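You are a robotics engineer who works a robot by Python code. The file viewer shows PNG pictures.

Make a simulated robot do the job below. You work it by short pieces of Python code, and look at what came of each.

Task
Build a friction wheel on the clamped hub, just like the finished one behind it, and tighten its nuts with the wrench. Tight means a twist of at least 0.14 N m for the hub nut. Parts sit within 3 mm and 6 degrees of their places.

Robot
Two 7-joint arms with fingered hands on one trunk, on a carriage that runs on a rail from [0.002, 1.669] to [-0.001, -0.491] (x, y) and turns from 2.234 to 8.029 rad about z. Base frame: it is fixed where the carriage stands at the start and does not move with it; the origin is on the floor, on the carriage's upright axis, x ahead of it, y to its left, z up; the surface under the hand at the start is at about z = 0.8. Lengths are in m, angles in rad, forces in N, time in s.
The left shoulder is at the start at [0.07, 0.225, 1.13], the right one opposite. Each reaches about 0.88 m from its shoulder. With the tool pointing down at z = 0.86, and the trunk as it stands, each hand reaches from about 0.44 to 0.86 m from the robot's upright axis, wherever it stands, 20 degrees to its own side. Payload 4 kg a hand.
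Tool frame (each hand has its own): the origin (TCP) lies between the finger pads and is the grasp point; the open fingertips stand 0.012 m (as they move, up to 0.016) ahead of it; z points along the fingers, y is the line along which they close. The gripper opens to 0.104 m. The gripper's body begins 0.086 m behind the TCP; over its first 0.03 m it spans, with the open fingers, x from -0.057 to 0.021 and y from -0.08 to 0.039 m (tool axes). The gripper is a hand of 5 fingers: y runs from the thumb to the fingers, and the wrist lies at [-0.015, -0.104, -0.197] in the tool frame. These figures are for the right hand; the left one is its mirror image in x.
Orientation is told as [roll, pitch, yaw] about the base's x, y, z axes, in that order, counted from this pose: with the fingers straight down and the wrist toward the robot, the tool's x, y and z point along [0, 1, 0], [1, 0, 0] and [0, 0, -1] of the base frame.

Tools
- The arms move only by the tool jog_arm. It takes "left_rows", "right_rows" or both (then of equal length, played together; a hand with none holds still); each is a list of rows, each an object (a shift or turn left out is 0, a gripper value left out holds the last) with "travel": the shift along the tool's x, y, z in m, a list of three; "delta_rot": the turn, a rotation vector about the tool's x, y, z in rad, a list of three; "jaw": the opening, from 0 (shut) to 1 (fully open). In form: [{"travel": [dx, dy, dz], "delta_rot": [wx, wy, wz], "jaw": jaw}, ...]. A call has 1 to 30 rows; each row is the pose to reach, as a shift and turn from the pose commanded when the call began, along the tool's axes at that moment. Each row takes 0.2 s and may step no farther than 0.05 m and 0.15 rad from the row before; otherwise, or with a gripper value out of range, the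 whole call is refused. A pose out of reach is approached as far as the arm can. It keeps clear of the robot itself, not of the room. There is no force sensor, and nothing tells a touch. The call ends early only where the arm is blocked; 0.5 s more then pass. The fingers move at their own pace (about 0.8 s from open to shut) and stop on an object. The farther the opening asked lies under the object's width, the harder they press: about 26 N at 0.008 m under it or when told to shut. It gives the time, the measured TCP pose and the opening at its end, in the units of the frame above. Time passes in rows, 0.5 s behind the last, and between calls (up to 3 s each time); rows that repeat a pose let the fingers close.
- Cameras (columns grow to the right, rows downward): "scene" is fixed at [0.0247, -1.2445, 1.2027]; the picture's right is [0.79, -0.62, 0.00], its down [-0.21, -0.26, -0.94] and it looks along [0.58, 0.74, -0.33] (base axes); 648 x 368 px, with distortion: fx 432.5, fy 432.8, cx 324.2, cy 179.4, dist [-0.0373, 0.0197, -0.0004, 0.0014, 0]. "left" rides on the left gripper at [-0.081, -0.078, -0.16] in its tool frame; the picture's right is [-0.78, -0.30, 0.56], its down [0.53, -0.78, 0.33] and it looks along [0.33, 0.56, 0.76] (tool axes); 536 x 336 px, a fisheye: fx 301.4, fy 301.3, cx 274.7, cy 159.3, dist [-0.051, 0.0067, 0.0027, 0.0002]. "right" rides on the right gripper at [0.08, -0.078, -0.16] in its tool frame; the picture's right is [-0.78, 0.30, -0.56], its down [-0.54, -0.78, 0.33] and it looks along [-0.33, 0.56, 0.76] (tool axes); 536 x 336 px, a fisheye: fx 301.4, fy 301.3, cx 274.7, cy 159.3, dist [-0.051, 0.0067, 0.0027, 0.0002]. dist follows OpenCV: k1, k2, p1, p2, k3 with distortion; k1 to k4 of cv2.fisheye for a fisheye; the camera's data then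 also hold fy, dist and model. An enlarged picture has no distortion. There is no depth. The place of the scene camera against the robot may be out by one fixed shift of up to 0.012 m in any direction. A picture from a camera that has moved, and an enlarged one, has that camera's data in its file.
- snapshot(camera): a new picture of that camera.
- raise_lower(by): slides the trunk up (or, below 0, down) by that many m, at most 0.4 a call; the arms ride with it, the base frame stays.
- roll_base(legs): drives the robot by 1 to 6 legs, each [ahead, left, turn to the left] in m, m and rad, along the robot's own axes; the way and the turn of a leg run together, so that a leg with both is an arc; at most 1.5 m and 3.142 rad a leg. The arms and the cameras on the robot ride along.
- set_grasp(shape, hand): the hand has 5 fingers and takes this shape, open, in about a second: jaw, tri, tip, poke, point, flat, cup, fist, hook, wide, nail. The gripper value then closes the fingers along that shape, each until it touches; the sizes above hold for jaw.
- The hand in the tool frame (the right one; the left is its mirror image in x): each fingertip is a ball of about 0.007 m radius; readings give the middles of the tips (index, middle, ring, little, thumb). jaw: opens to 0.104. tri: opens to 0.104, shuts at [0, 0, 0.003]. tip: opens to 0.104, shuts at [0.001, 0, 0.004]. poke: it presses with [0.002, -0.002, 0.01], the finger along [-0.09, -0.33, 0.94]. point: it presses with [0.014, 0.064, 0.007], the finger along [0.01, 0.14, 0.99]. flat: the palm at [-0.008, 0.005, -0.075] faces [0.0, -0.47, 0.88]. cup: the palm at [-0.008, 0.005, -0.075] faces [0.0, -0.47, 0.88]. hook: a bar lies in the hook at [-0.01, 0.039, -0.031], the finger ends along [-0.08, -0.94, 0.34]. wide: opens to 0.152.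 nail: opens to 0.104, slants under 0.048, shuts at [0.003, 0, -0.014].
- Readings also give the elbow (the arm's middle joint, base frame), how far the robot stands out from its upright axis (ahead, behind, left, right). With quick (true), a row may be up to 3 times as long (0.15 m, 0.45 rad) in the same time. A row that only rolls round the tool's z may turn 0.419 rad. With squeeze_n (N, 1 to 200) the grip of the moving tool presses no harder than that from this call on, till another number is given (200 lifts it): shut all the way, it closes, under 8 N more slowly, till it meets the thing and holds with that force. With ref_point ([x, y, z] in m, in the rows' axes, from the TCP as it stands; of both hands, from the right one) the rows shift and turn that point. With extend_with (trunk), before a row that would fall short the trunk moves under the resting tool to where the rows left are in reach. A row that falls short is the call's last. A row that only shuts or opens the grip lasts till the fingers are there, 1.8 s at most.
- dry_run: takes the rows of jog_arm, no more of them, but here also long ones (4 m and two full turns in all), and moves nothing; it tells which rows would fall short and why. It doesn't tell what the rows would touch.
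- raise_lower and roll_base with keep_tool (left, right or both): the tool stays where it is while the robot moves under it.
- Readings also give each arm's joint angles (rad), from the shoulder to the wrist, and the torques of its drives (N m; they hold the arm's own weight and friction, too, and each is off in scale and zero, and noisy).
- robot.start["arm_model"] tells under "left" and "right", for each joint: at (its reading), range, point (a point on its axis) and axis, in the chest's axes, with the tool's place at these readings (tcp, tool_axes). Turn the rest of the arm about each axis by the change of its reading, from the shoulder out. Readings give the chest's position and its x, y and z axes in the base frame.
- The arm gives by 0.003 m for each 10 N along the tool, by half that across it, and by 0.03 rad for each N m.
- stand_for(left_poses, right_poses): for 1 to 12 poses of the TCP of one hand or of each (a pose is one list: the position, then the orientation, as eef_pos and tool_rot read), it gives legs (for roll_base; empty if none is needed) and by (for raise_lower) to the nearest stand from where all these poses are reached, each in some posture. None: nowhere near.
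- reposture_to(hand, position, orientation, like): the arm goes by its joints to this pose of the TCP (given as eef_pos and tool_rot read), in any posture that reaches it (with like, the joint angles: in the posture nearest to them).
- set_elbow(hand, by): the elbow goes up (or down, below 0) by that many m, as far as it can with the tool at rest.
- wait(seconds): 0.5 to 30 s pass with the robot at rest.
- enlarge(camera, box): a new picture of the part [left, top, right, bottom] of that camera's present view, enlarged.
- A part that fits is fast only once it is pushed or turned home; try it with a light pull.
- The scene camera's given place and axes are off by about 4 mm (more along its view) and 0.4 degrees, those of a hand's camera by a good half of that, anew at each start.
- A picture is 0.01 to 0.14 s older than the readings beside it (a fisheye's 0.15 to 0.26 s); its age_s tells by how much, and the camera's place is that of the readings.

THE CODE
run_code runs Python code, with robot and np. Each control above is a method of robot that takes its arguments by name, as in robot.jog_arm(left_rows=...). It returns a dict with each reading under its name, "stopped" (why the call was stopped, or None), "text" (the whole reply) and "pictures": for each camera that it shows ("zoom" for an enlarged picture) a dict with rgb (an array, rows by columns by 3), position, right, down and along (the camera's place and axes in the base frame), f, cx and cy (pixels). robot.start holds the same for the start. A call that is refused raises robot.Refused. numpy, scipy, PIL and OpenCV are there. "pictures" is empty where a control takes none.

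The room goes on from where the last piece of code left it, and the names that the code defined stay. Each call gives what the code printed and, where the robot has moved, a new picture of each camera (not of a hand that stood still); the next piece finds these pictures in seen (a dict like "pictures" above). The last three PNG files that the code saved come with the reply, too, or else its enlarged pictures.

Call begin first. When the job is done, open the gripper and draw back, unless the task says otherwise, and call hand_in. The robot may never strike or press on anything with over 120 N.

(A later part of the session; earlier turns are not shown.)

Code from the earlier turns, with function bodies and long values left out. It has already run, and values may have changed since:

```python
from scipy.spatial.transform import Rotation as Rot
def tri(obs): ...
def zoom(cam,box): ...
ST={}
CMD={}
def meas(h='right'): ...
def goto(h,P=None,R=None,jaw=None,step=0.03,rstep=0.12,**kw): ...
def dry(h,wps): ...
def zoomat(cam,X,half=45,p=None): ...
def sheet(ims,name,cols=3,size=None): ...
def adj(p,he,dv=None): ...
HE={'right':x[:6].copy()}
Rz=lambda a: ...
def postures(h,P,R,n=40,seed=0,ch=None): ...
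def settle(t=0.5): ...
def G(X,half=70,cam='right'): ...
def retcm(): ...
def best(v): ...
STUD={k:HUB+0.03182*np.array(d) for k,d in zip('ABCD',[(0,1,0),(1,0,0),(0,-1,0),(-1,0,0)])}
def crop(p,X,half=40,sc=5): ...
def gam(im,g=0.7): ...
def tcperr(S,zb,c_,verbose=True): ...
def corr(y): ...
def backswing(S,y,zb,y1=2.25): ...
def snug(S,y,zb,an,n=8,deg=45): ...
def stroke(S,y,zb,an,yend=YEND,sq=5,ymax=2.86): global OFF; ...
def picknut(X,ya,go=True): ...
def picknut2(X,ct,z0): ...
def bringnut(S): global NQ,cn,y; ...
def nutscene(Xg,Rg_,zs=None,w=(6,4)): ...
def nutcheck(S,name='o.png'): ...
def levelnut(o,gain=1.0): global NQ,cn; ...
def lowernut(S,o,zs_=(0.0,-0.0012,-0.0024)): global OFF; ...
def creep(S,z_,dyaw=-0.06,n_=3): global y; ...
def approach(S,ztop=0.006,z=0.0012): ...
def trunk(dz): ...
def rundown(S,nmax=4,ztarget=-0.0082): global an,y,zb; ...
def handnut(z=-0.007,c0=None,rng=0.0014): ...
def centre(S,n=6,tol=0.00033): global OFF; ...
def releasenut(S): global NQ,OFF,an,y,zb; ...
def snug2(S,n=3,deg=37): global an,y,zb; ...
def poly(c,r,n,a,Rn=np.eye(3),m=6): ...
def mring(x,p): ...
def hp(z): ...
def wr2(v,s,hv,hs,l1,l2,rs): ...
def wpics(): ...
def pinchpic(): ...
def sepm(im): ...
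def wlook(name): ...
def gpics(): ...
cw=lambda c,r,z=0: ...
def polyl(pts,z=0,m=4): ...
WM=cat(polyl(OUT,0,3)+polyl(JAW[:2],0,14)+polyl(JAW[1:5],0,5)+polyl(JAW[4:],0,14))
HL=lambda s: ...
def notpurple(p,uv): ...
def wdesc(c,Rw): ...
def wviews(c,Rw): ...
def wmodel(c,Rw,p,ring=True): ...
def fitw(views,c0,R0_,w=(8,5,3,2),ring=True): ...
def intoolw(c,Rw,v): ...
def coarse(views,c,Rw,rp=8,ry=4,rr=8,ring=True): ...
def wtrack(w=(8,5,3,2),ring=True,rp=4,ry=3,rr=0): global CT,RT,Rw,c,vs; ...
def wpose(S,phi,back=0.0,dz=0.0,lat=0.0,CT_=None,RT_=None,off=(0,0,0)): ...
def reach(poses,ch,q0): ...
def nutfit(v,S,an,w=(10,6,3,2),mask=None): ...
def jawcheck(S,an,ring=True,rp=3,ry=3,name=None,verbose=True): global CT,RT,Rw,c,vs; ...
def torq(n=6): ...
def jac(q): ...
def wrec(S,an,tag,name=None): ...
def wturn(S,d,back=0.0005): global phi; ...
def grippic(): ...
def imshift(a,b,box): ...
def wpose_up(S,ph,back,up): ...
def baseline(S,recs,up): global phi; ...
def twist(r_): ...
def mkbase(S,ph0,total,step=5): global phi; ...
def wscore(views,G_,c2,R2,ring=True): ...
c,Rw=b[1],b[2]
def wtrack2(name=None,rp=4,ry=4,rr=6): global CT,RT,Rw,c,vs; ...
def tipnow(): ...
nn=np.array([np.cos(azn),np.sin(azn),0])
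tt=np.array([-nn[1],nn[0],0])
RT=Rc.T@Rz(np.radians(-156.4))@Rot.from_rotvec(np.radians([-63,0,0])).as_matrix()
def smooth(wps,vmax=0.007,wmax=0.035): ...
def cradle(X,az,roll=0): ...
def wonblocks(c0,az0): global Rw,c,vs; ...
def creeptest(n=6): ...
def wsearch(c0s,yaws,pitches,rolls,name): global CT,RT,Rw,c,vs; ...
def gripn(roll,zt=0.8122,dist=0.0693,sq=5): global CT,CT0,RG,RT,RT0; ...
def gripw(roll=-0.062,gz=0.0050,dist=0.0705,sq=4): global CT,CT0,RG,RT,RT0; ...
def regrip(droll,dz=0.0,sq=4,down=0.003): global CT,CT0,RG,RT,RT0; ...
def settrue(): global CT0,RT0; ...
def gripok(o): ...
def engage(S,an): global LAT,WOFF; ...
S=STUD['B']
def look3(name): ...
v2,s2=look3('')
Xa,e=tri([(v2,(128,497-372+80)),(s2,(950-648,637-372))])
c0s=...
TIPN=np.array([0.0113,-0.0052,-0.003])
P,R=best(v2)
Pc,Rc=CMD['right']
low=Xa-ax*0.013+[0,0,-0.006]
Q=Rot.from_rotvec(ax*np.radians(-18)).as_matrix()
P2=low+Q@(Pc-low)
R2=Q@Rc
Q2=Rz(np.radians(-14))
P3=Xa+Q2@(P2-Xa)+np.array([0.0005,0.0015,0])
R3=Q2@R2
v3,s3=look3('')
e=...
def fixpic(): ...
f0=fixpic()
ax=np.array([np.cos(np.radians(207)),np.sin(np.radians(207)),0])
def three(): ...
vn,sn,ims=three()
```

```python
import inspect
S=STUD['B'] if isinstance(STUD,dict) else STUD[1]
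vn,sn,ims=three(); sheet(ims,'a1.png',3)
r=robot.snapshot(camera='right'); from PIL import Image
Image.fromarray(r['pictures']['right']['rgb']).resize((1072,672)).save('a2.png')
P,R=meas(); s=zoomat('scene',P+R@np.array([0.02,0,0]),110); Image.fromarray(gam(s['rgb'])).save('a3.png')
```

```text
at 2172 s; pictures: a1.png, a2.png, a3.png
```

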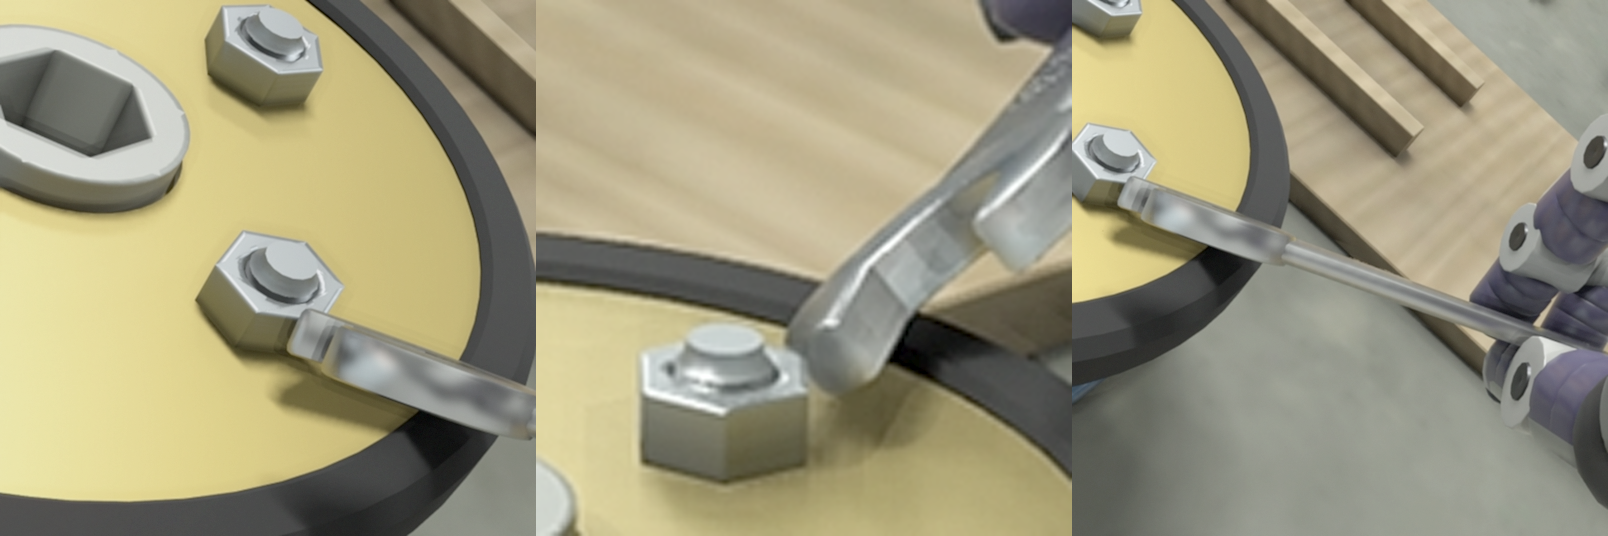

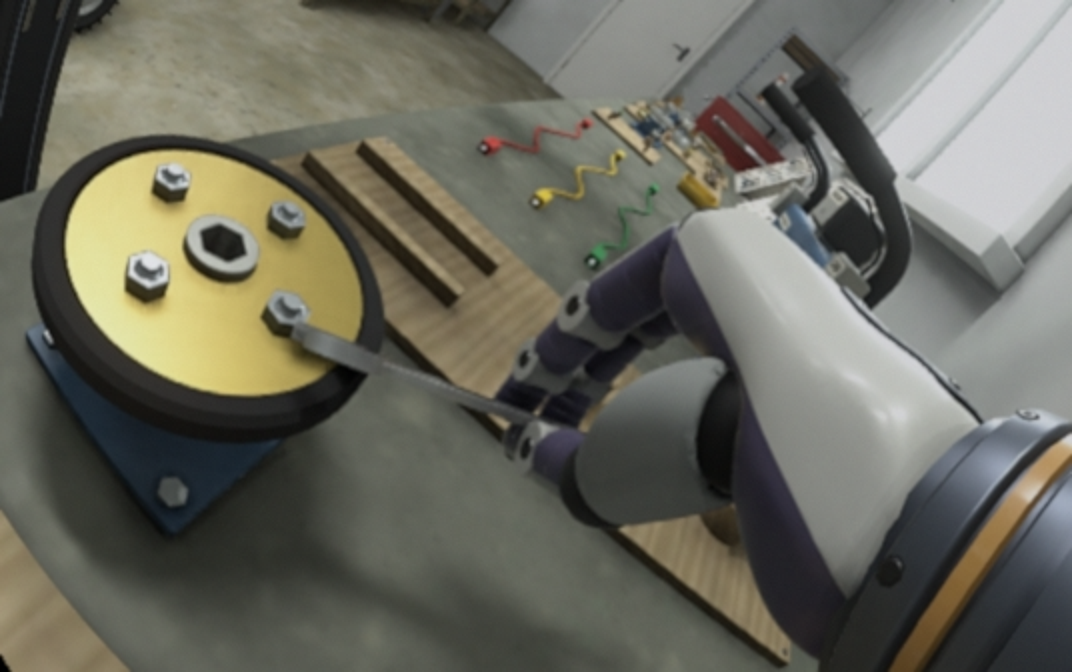

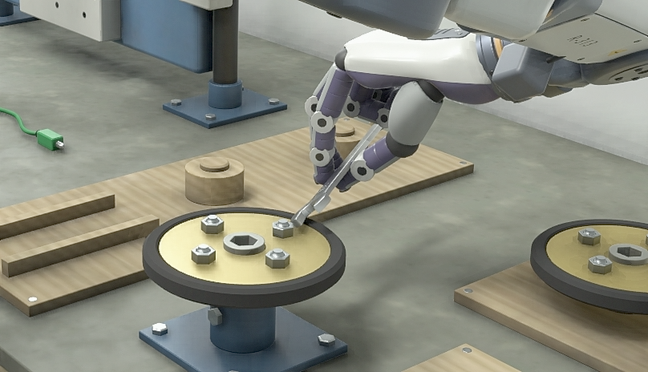

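```python
def Rpu(beta):
    b=np.radians(beta); z=np.array([np.cos(b),np.sin(b),0]); y=np.array([0,0,-1.]); return np.c_[np.cross(y,z),y,z]
def chof(y,hd,z): return np.array([0,y,z]),Rz(hd)
import time; t0=time.time()
for y,hd,z in [(-0.485,0.372,1.236),(-0.485,0,1.13),(-0.485,0,1.3),(-0.485,-0.5,1.15),(-0.485,0.372,1.05)]:
    print(y,hd,z)
    for b in range(-120,181,30):
        P=np.array([0.53,-0.70,0.872]); ps=postures('right',P,Rpu(b),n=6,ch=chof(y,hd,z))
        print('  b',b,[(round(m,2),q.round(2).tolist(),e.round(2).tolist()) for m,q,e in ps[:1]])
    if time.time()-t0>40: break
```

```text
-0.485 0.372 1.236
  b -120 [(np.float64(0.08), [0.72, -0.32, 0.81, 1.16, -1.58, -1.85, -1.32], [0.32, -0.5, 1.0])]
  b -90 [(np.float64(0.06), [0.35, -0.34, 0.37, 1.53, -1.37, -1.7, -1.69], [0.23, -0.52, 0.94])]
  b -60 [(np.float64(0.3), [0.0, -0.0, -0.09, 1.88, 2.21, 1.71, 1.28], [0.17, -0.66, 0.9])]
  b -30 [(np.float64(0.07), [1.48, 0.8, -2.49, 2.15, 0.38, -1.68, -0.42], [0.46, -0.8, 1.2])]
  b 0 [(np.float64(0.26), [0.73, 1.33, -1.75, 2.26, -0.32, -1.26, -1.1], [0.33, -0.95, 1.16])]
  b 30 [(np.float64(0.37), [-0.71, 0.56, 0.35, 2.15, -2.35, 0.61, -0.19], [0.06, -0.9, 1.01])]
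  b 60 [(np.float64(0.64), [-0.47, 0.49, 0.57, 1.88, -1.69, 1.18, -1.13], [0.1, -0.87, 0.96])]
  b 90 [(np.float64(0.88), [0.85, 1.49, -1.64, 1.53, -0.29, 0.85, -2.12], [0.3, -0.97, 1.2])]
  b 120 [(np.float64(0.59), [0.8, 1.24, -1.35, 1.15, -0.69, 1.42, -2.18], [0.35, -0.93, 1.15])]
  b 150 [(np.float64(0.32), [1.3, 0.92, -2.14, 0.82, -0.57, 1.69, -2.62], [0.44, -0.83, 1.17])]
  b 180 [(np.float64(0.08), [1.28, 0.7, -2.09, 0.66, -0.9, 1.88, -2.92], [0.46, -0.77, 1.15])]
-0.485 0 1.13
  b -120 []
  b -90 [(np.float64(0.05), [1.56, 0.19, -2.04, 1.35, -1.84, 1.96, 2.73], [0.41, -0.76, 1.12])]
  b -60 [(np.float64(0.06), [1.91, 0.04, -2.5, 1.78, 1.34, -1.46, -0.39], [0.4, -0.71, 1.23])]
  b -30 [(np.float64(0.11), [1.87, 0.32, -2.46, 2.13, 0.73, -1.49, -0.55], [0.39, -0.81, 1.21])]
  b 0 [(np.float64(0.08), [1.83, 0.75, -2.49, 2.3, 0.15, -1.21, -1.0], [0.32, -0.93, 1.18])]
  b 30 [(np.float64(0.29), [0.01, 0.09, 0.21, 2.22, -2.51, 1.46, -0.51], [0.09, -0.75, 0.79])]
  b 60 [(np.float64(0.37), [0.17, 0.33, 0.24, 1.92, -1.99, 1.63, -0.88], [0.14, -0.82, 0.82])]
  b 90 [(np.float64(0.95), [1.22, 1.11, -1.54, 1.52, -0.73, 1.06, -1.56], [0.23, -1.01, 1.07])]
  b 120 [(np.float64(0.43), [1.37, 0.79, -1.72, 1.05, -0.66, 1.57, -1.98], [0.32, -0.94, 1.08])]
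  b 150 [(np.float64(0.04), [1.53, 0.3, -2.53, 0.49, -0.23, 1.95, -2.63], [0.4, -0.8, 1.1])]
  b 180 []
-0.485 0 1.3
  b -120 []
  b -90 [(np.float64(0.05), [0.51, -0.35, -0.08, 0.91, 1.99, 1.72, 1.82], [0.24, -0.59, 1.03])]
  b -60 [(np.float64(0.27), [1.16, 0.25, -2.03, 1.41, 0.63, -1.74, -0.6], [0.37, -0.78, 1.16])]
  b -30 [(np.float64(0.41), [0.9, 0.55, -1.78, 1.74, 0.01, -1.6, -1.05], [0.3, -0.87, 1.11])]
  b 0 [(np.float64(0.62), [0.57, 0.84, -1.43, 1.9, -0.29, -1.04, -1.52], [0.2, -0.95, 1.1])]
  b 30 [(np.float64(0.69), [0.44, 1.03, -1.21, 1.83, -0.06, -0.35, -2.06], [0.16, -0.99, 1.13])]
  b 60 [(np.float64(0.52), [1.16, 1.02, -2.05, 1.55, 0.2, 0.3, -2.28], [0.24, -0.99, 1.21])]
  b 90 [(np.float64(0.41), [0.37, 0.45, -0.11, 1.12, -1.76, 1.6, -1.7], [0.2, -0.86, 1.02])]
  b 120 [(np.float64(0.23), [0.91, 0.39, -0.81, 0.37, -1.51, 1.78, -2.3], [0.33, -0.83, 1.11])]
  b 150 []
  b 180 []
-0.485 -0.5 1.15
  b -120 []
  b -90 []
  b -60 [(np.float64(0.16), [1.25, -0.22, -1.76, 1.27, 0.5, -1.85, -1.09], [0.27, -0.78, 1.04])]
  b -30 [(np.float64(0.41), [1.21, 0.08, -1.73, 1.7, 0.27, -1.6, -1.39], [0.23, -0.87, 1.03])]
  b 0 [(np.float64(0.62), [1.36, 0.34, -1.89, 1.89, 0.26, -1.05, -1.59], [0.19, -0.95, 1.08])]
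  b 30 [(np.float64(0.38), [1.63, 0.43, -2.19, 1.81, 0.19, -0.3, -1.64], [0.17, -0.98, 1.16])]
  b 60 [(np.float64(0.41), [1.6, 0.42, -2.16, 1.47, -0.23, 0.45, -1.56], [0.17, -0.98, 1.15])]
  b 90 [(np.float64(0.64), [1.31, 0.24, -1.65, 0.88, -0.72, 1.29, -1.69], [0.21, -0.93, 1.06])]
  b 120 []
  b 150 []
  b 180 []
-0.485 0.372 1.05
  b -120 []
  b -90 [(np.float64(0.05), [0.57, -0.35, 0.28, 1.82, -1.58, -1.91, -2.17], [0.28, -0.5, 0.79])]
  b -60 [(np.float64(0.06), [-1.09, 2.41, 0.73, 2.18, -1.9, 1.83, 2.78], [0.45, -0.79, 1.16])]
  b -30 []
  b 0 []
  b 30 []
  b 60 [(np.float64(0.34), [1.6, 2.02, -1.84, 2.18, -1.03, 0.64, -0.91], [0.14, -1.01, 1.04])]
  b 90 [(np.float64(0.29), [-0.19, 0.89, 0.64, 1.81, -1.28, 1.72, -1.1], [0.22, -0.93, 0.84])]
  b 120 [(np.float64(0.5), [-0.65, 1.84, 0.17, 1.46, -0.37, 1.46, -2.06], [0.33, -0.95, 1.11])]
  b 150 [(np.float64(0.15), [1.85, 1.13, -2.26, 1.19, -0.6, 1.86, -2.31], [0.4, -0.89, 1.08])]
  b 180 [(np.float64(0.12), [1.84, 0.09, 2.36, 1.08, 0.46, 1.89, 2.69], [0.47, -0.59, 1.12])]
at 2172 s; pictures: none, as the robot has not moved
```

```python
fA=fixpic()
P,R=CMD['right']; goto('right',P+nn*0.003,R,step=0.001); goto('right',P+nn*0.003+tt*0.004,R,step=0.001); settle()
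vn,sn,ims=three(); sheet(ims,'a1.png',3)
print(meas()[0],ST['right_opening'])
```

```text
[ 0.6028 -0.6527  0.8846] 0.0022
at 2175 s; pictures: scene, right, a1.png
```

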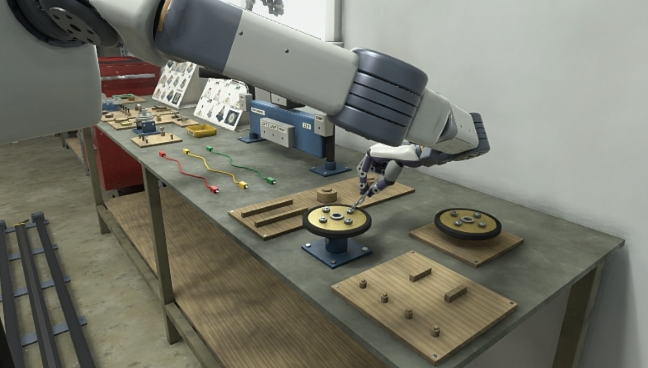

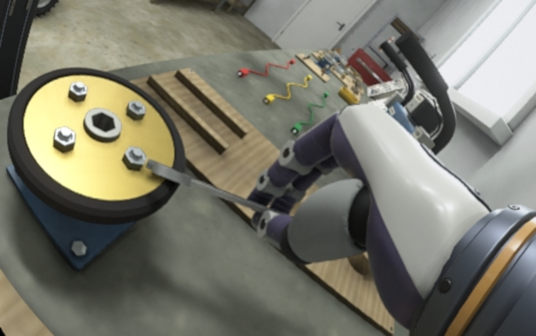

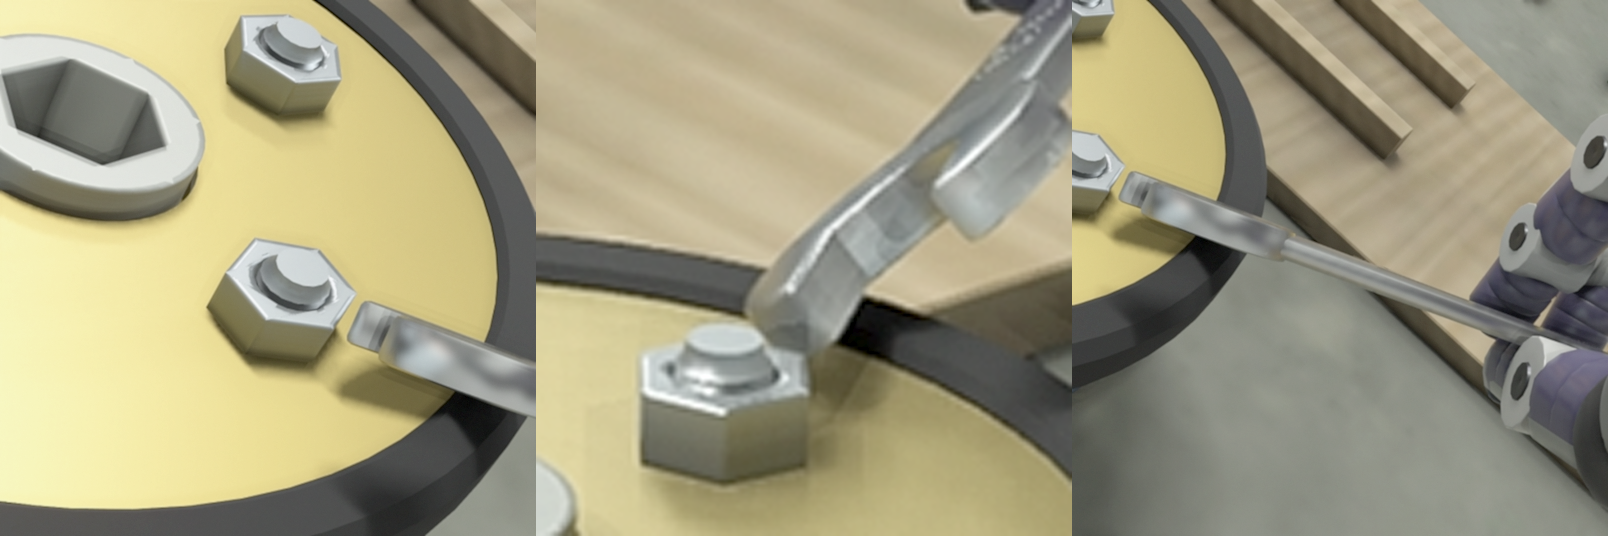

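```python
def sv(X=None,half=54): 
    X=S+[0.025,0.01,0.005] if X is None else X
    return adj(zoomat('scene',X,half),HE['scene'])
s0=sv(); c0_=crop(s0,S+[0.025,0.01,0.008],108,5)
trunk(0.003); settle(); s1=sv(); c1_=crop(s1,S+[0.025,0.01,0.008],108,5)
sheet([gam(c0_['rgb']),gam(c1_['rgb']),gam(fixpic())],'a1.png',3); print(meas()[0])
```

```text
[ 0.6017 -0.6539  0.8862]
at 2176 s; pictures: scene, left
```

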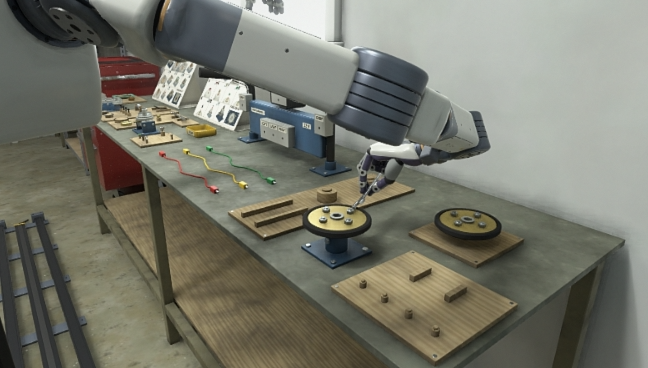

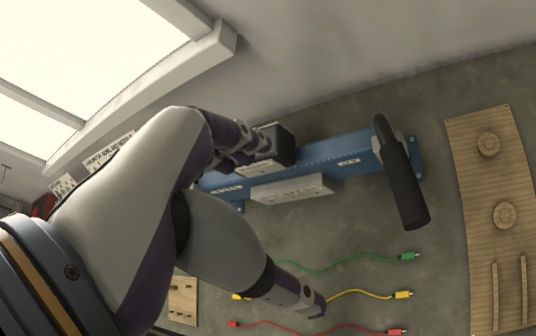

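View /workdir/runs/start0/a1.png

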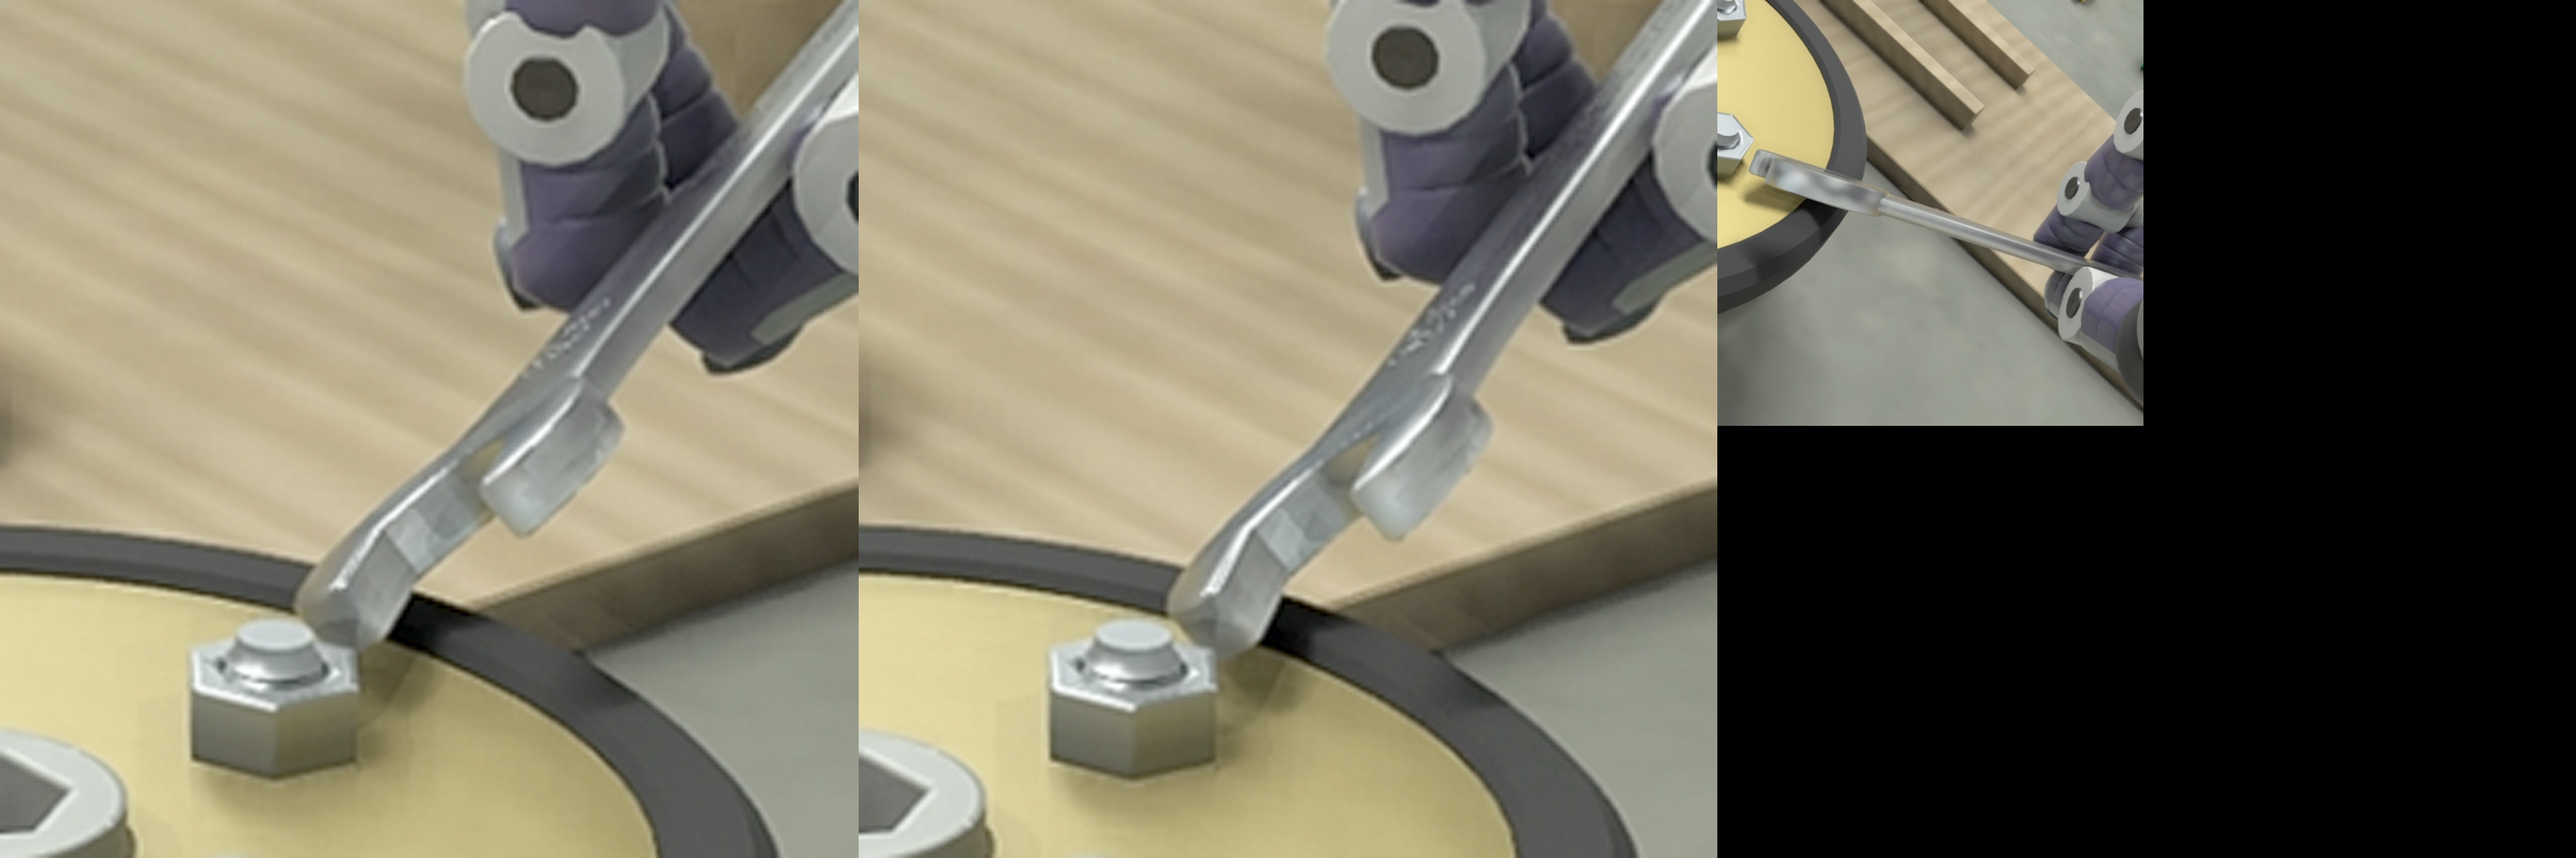

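```python
fA=fixpic()
P,R=CMD['right']; P0b=P.copy(); goto('right',P+tt*0.0015,R,step=0.001); goto('right',P-nn*0.0035+tt*0.0015,R,step=0.001); settle()
vn,sn,ims=three(); sheet(ims+[gam(fA)],'a1.png',4)
print(meas()[0],ST['right_opening'])
```

```text
[ 0.5986 -0.6512  0.8865] 0.0022
at 2178 s; pictures: scene, right
```

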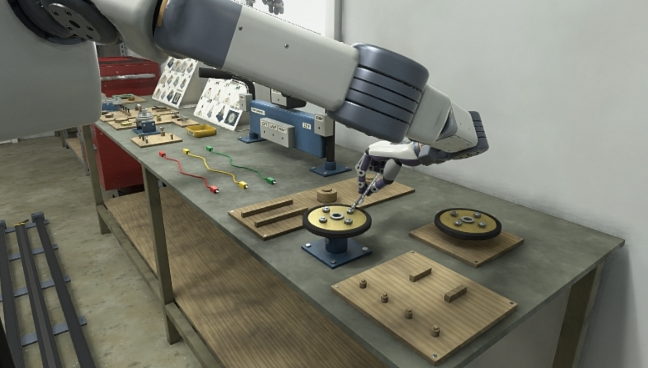

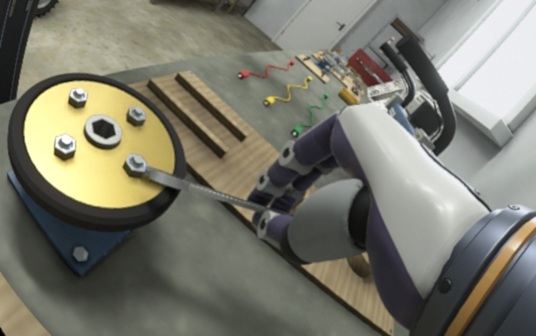

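View /workdir/runs/start0/a1.png

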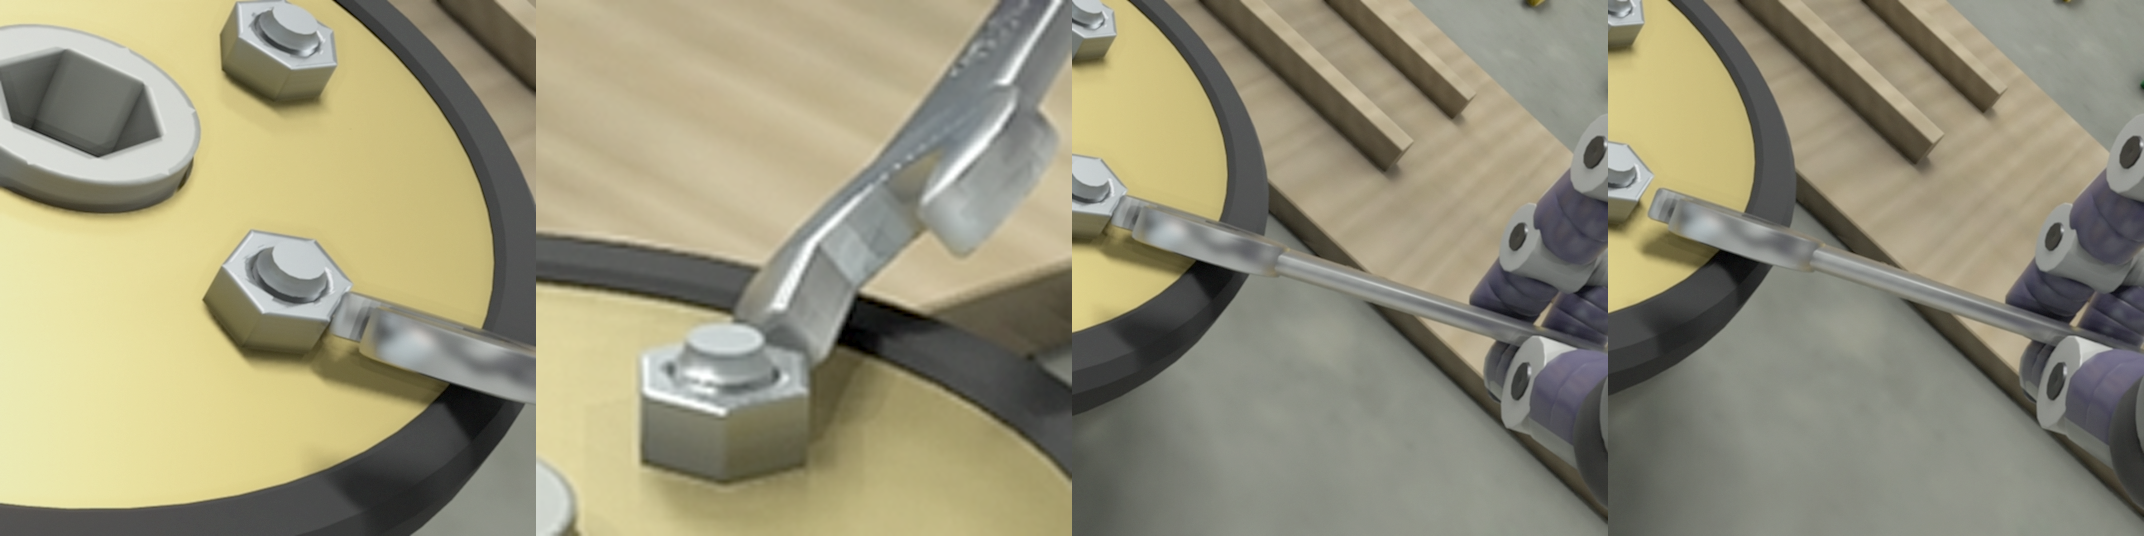

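```python
NPIC=[0]
def out(ims,n=None):
    NPIC[0]+=1; name='p%d.png'%NPIC[0]; sheet(ims,name,n or len(ims)); return name
P,R=CMD['right']; goto('right',P-nn*0.003,R,step=0.001); settle()
vn,sn,ims=three(); out(ims+[gam(fA)])
print(meas()[0],ST['right_opening'])
```

```text
[ 0.5959 -0.6528  0.8873] 0.0022
at 2181 s; pictures: scene
```

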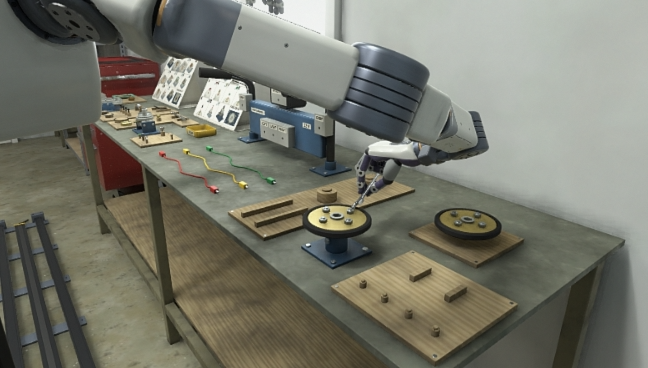

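View /workdir/runs/start0/p1.png

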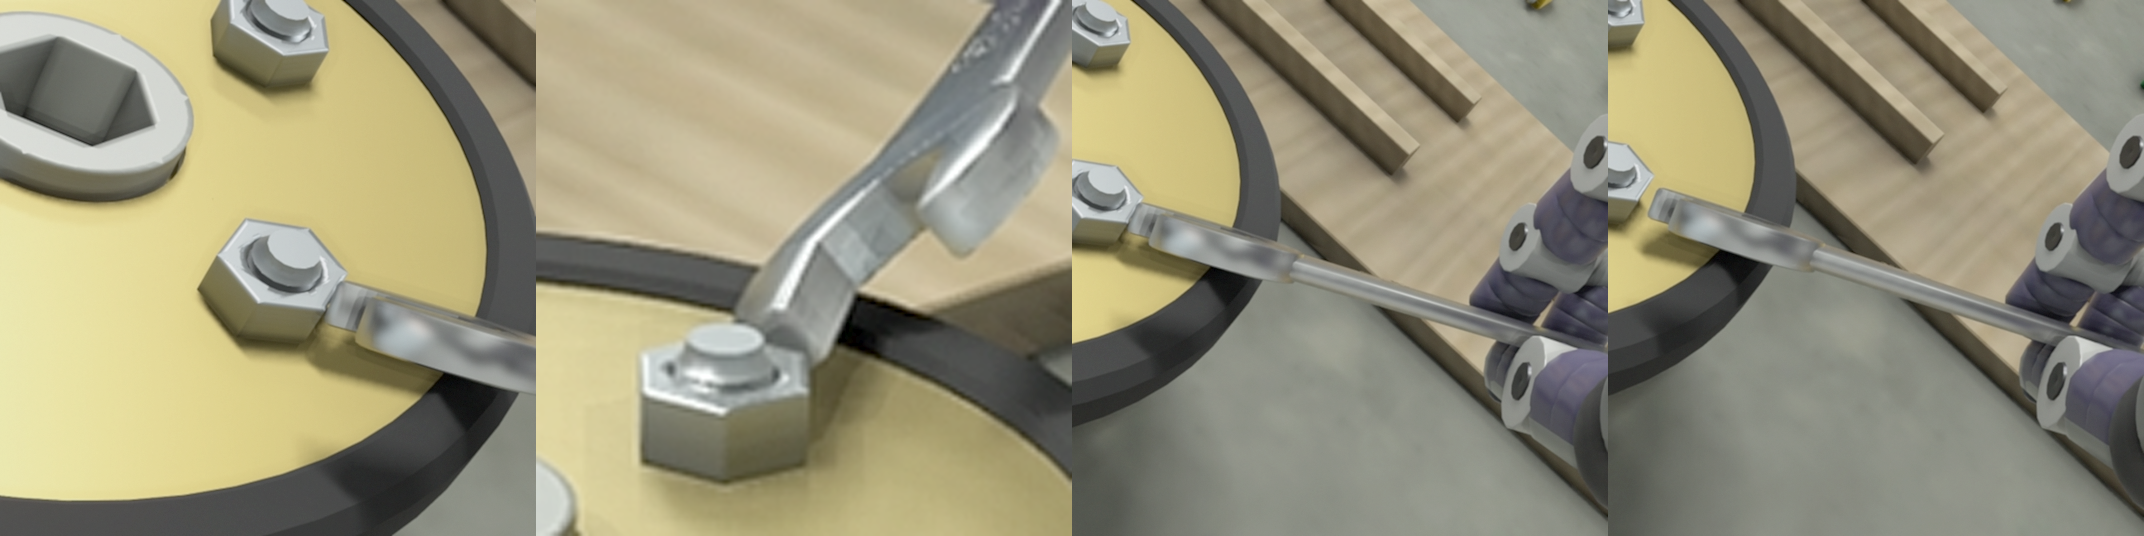

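```python
P,R=CMD['right']; goto('right',P-nn*0.0012,R,step=0.001); settle(); fB=fixpic()
P,R=CMD['right']; goto('right',P+nn*0.003,R,step=0.001); settle()
s0=sv(); c0_=crop(s0,S+[0.025,0.01,0.008],108,3); fC=fixpic()
trunk(0.003); settle(); s1=sv(); c1_=crop(s1,S+[0.025,0.01,0.008],108,3)
print(out([gam(c0_['rgb']),gam(c1_['rgb']),gam(fC),gam(fixpic())])); print(meas()[0])
```

```text
p2.png
[ 0.5961 -0.6534  0.8889]
at 2184 s; pictures: scene, left
```

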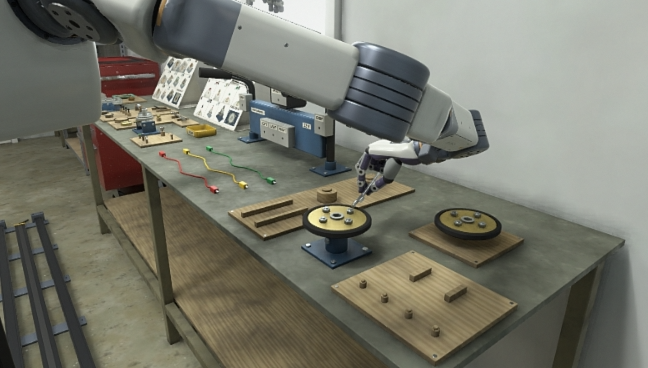

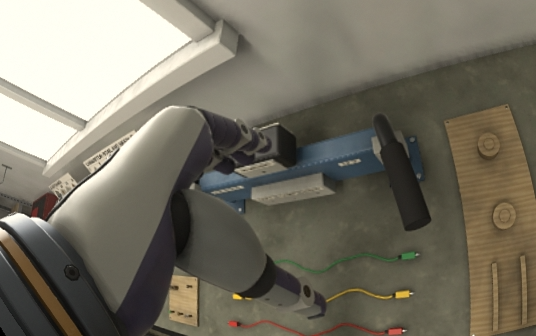

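View /workdir/runs/start0/p2.png

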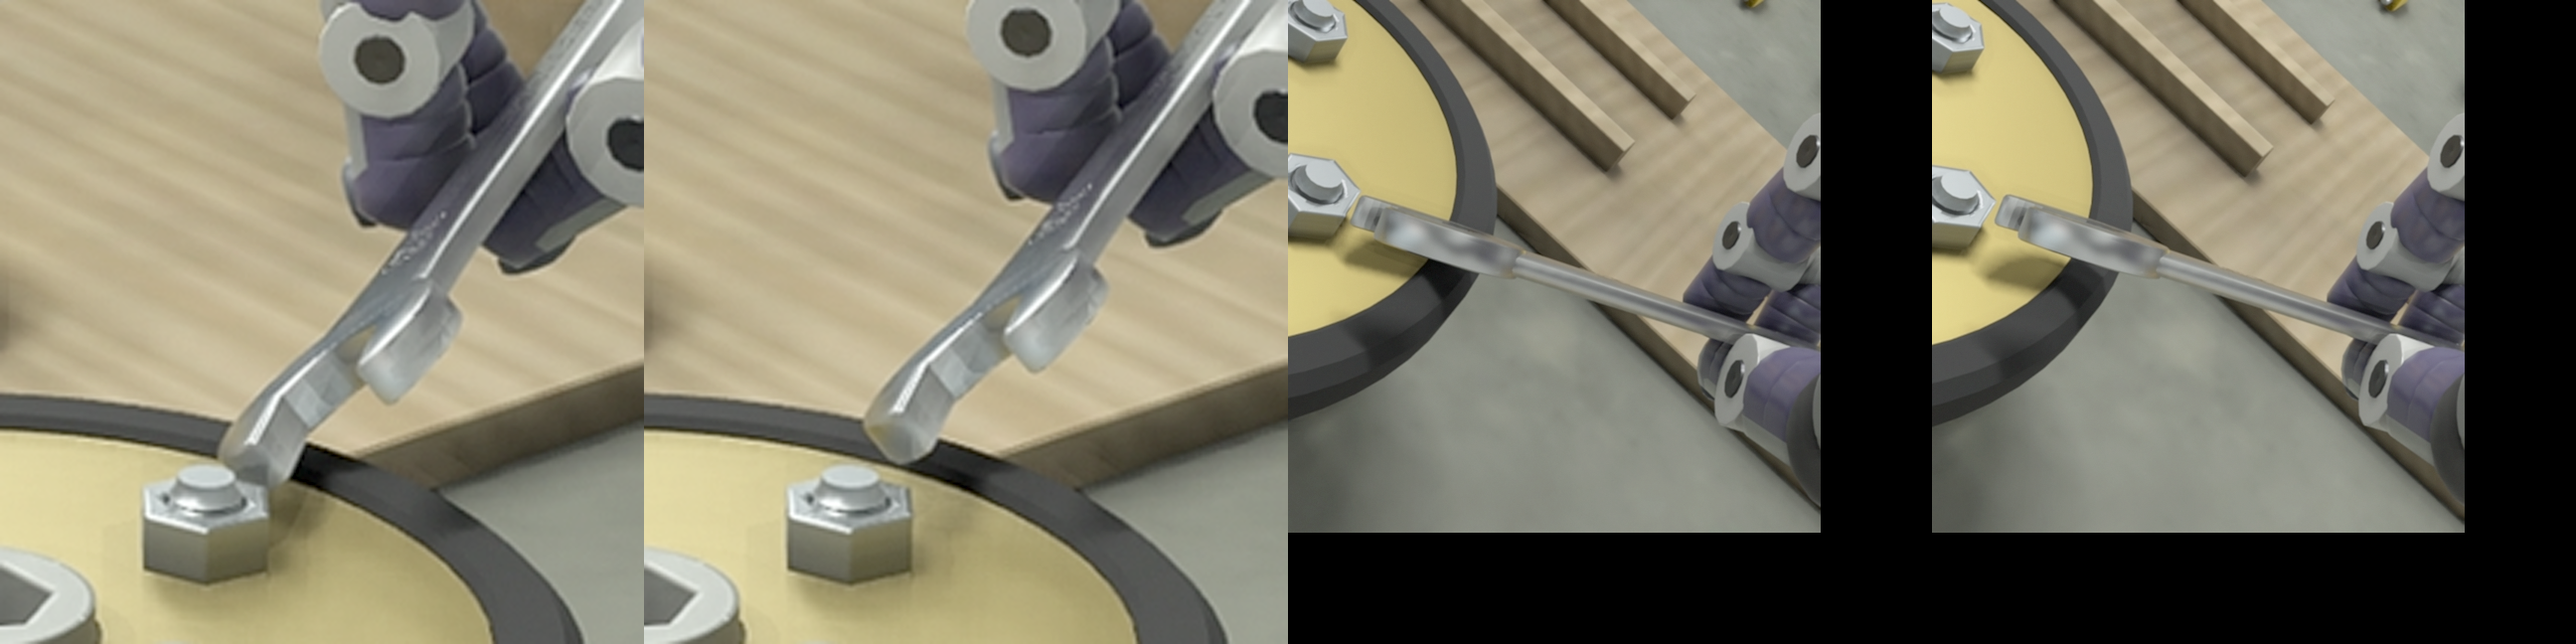

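```python
trunk(0.004); settle(); s2=sv(); c2_=crop(s2,S+[0.025,0.01,0.008],108,3)
ims=wtrack2(rp=6,ry=6,rr=6); print(out([gam(c2_['rgb']),gam(fixpic())]+ims))
print(np.degrees(Rot.from_matrix(RT).as_euler('ZYX')))
```

```text
c [ 0.544  -0.6844  0.8911] yaw -149.8 pitch(head up) 0.5 roll(+Y up) 42.2 skew -0.0 CoM in tool [-8.2 -1.6  6.4] CT [ 59.9 -11.7  -1.9] open 0.0022
p3.png
[  -9.8991    3.9219 -112.7276]
at 2186 s; pictures: scene, right, left
```

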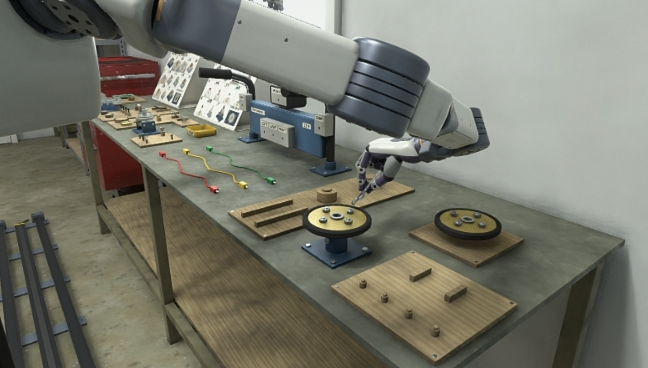

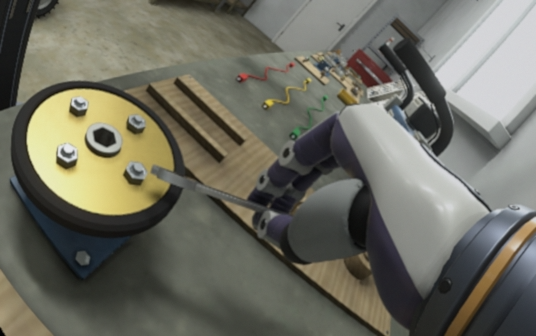

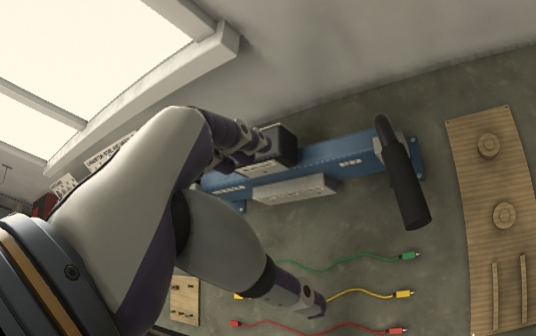

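View /workdir/runs/start0/p3.png

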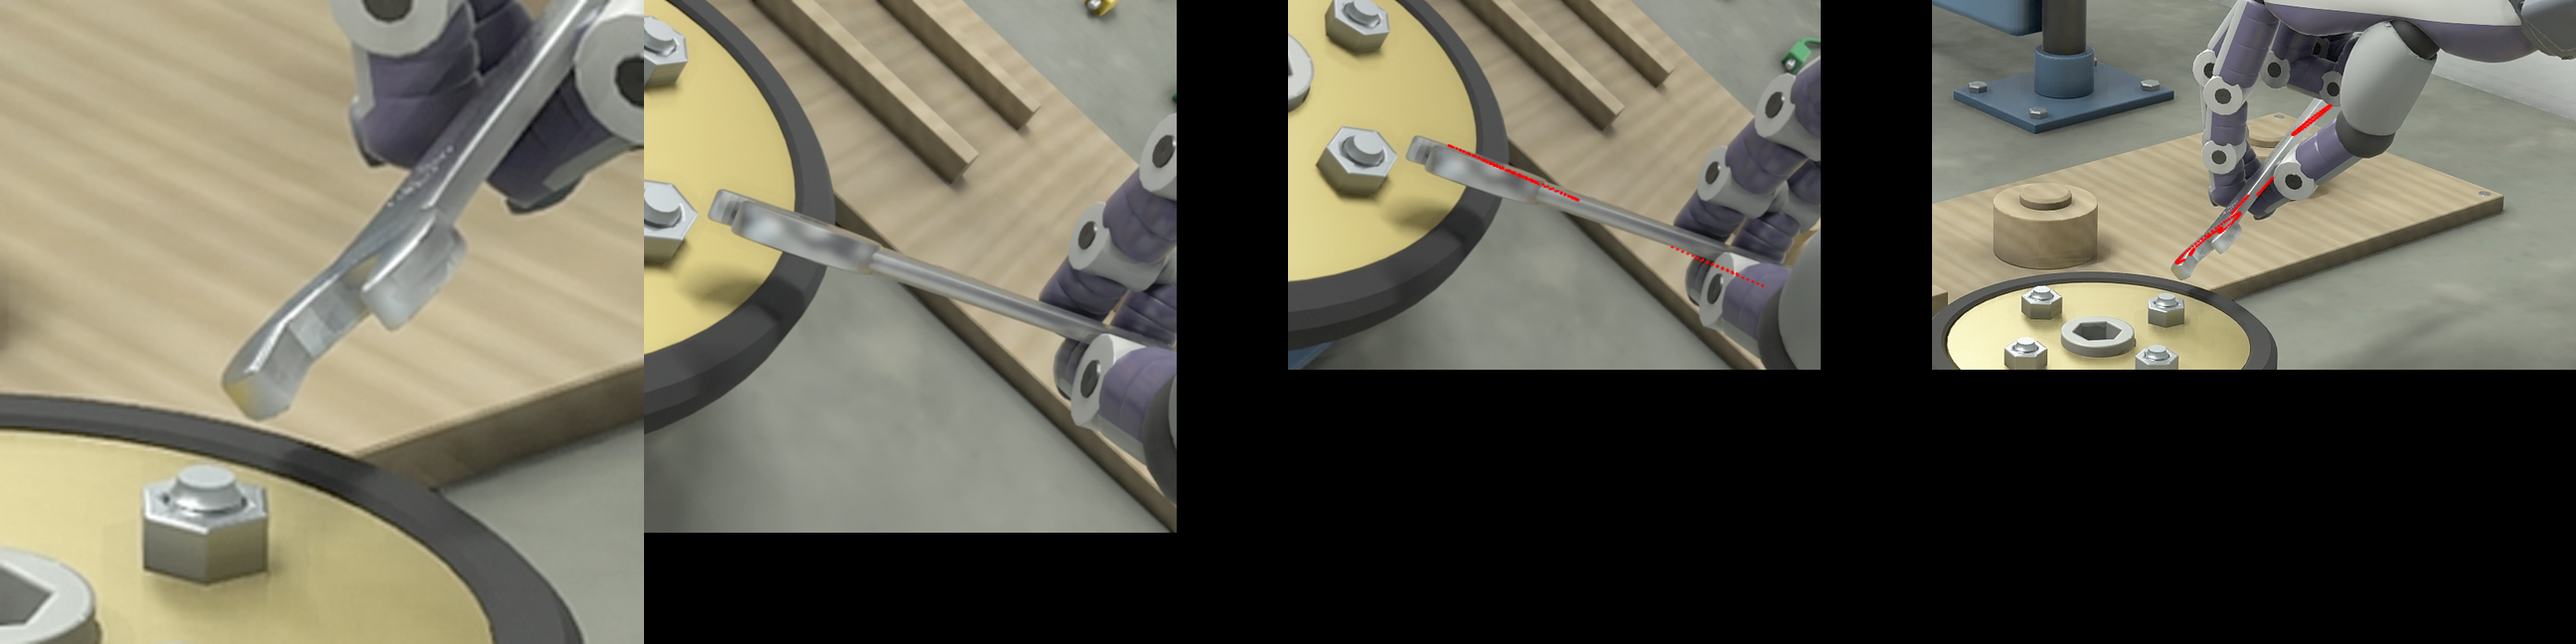

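```python
print(WM[0].min(0),WM[0].max(0),len(WM[0]))
P,R=meas(); sA=adj(zoomat('scene',P+R@np.array([0.0,0,-0.008]),56),HE['scene']); vA=zoom('right',[130,110,330,270])
Image.fromarray(gam(sA['rgb'])).resize((sA['rgb'].shape[1]*2,sA['rgb'].shape[0]*2),Image.BICUBIC).save('p4a.png')
Image.fromarray(gam(vA['rgb'])).resize((vA['rgb'].shape[1]*2,vA['rgb'].shape[0]*2),Image.BICUBIC).save('p4b.png'); print(sA['rgb'].shape,vA['rgb'].shape)
```

```text
[-0.0165 -0.0151  0.    ] [0.0112 0.0141 0.    ] 97
(372, 648, 3) (536, 536, 3)
at 2186 s; pictures: p4a.png, p4b.png
```

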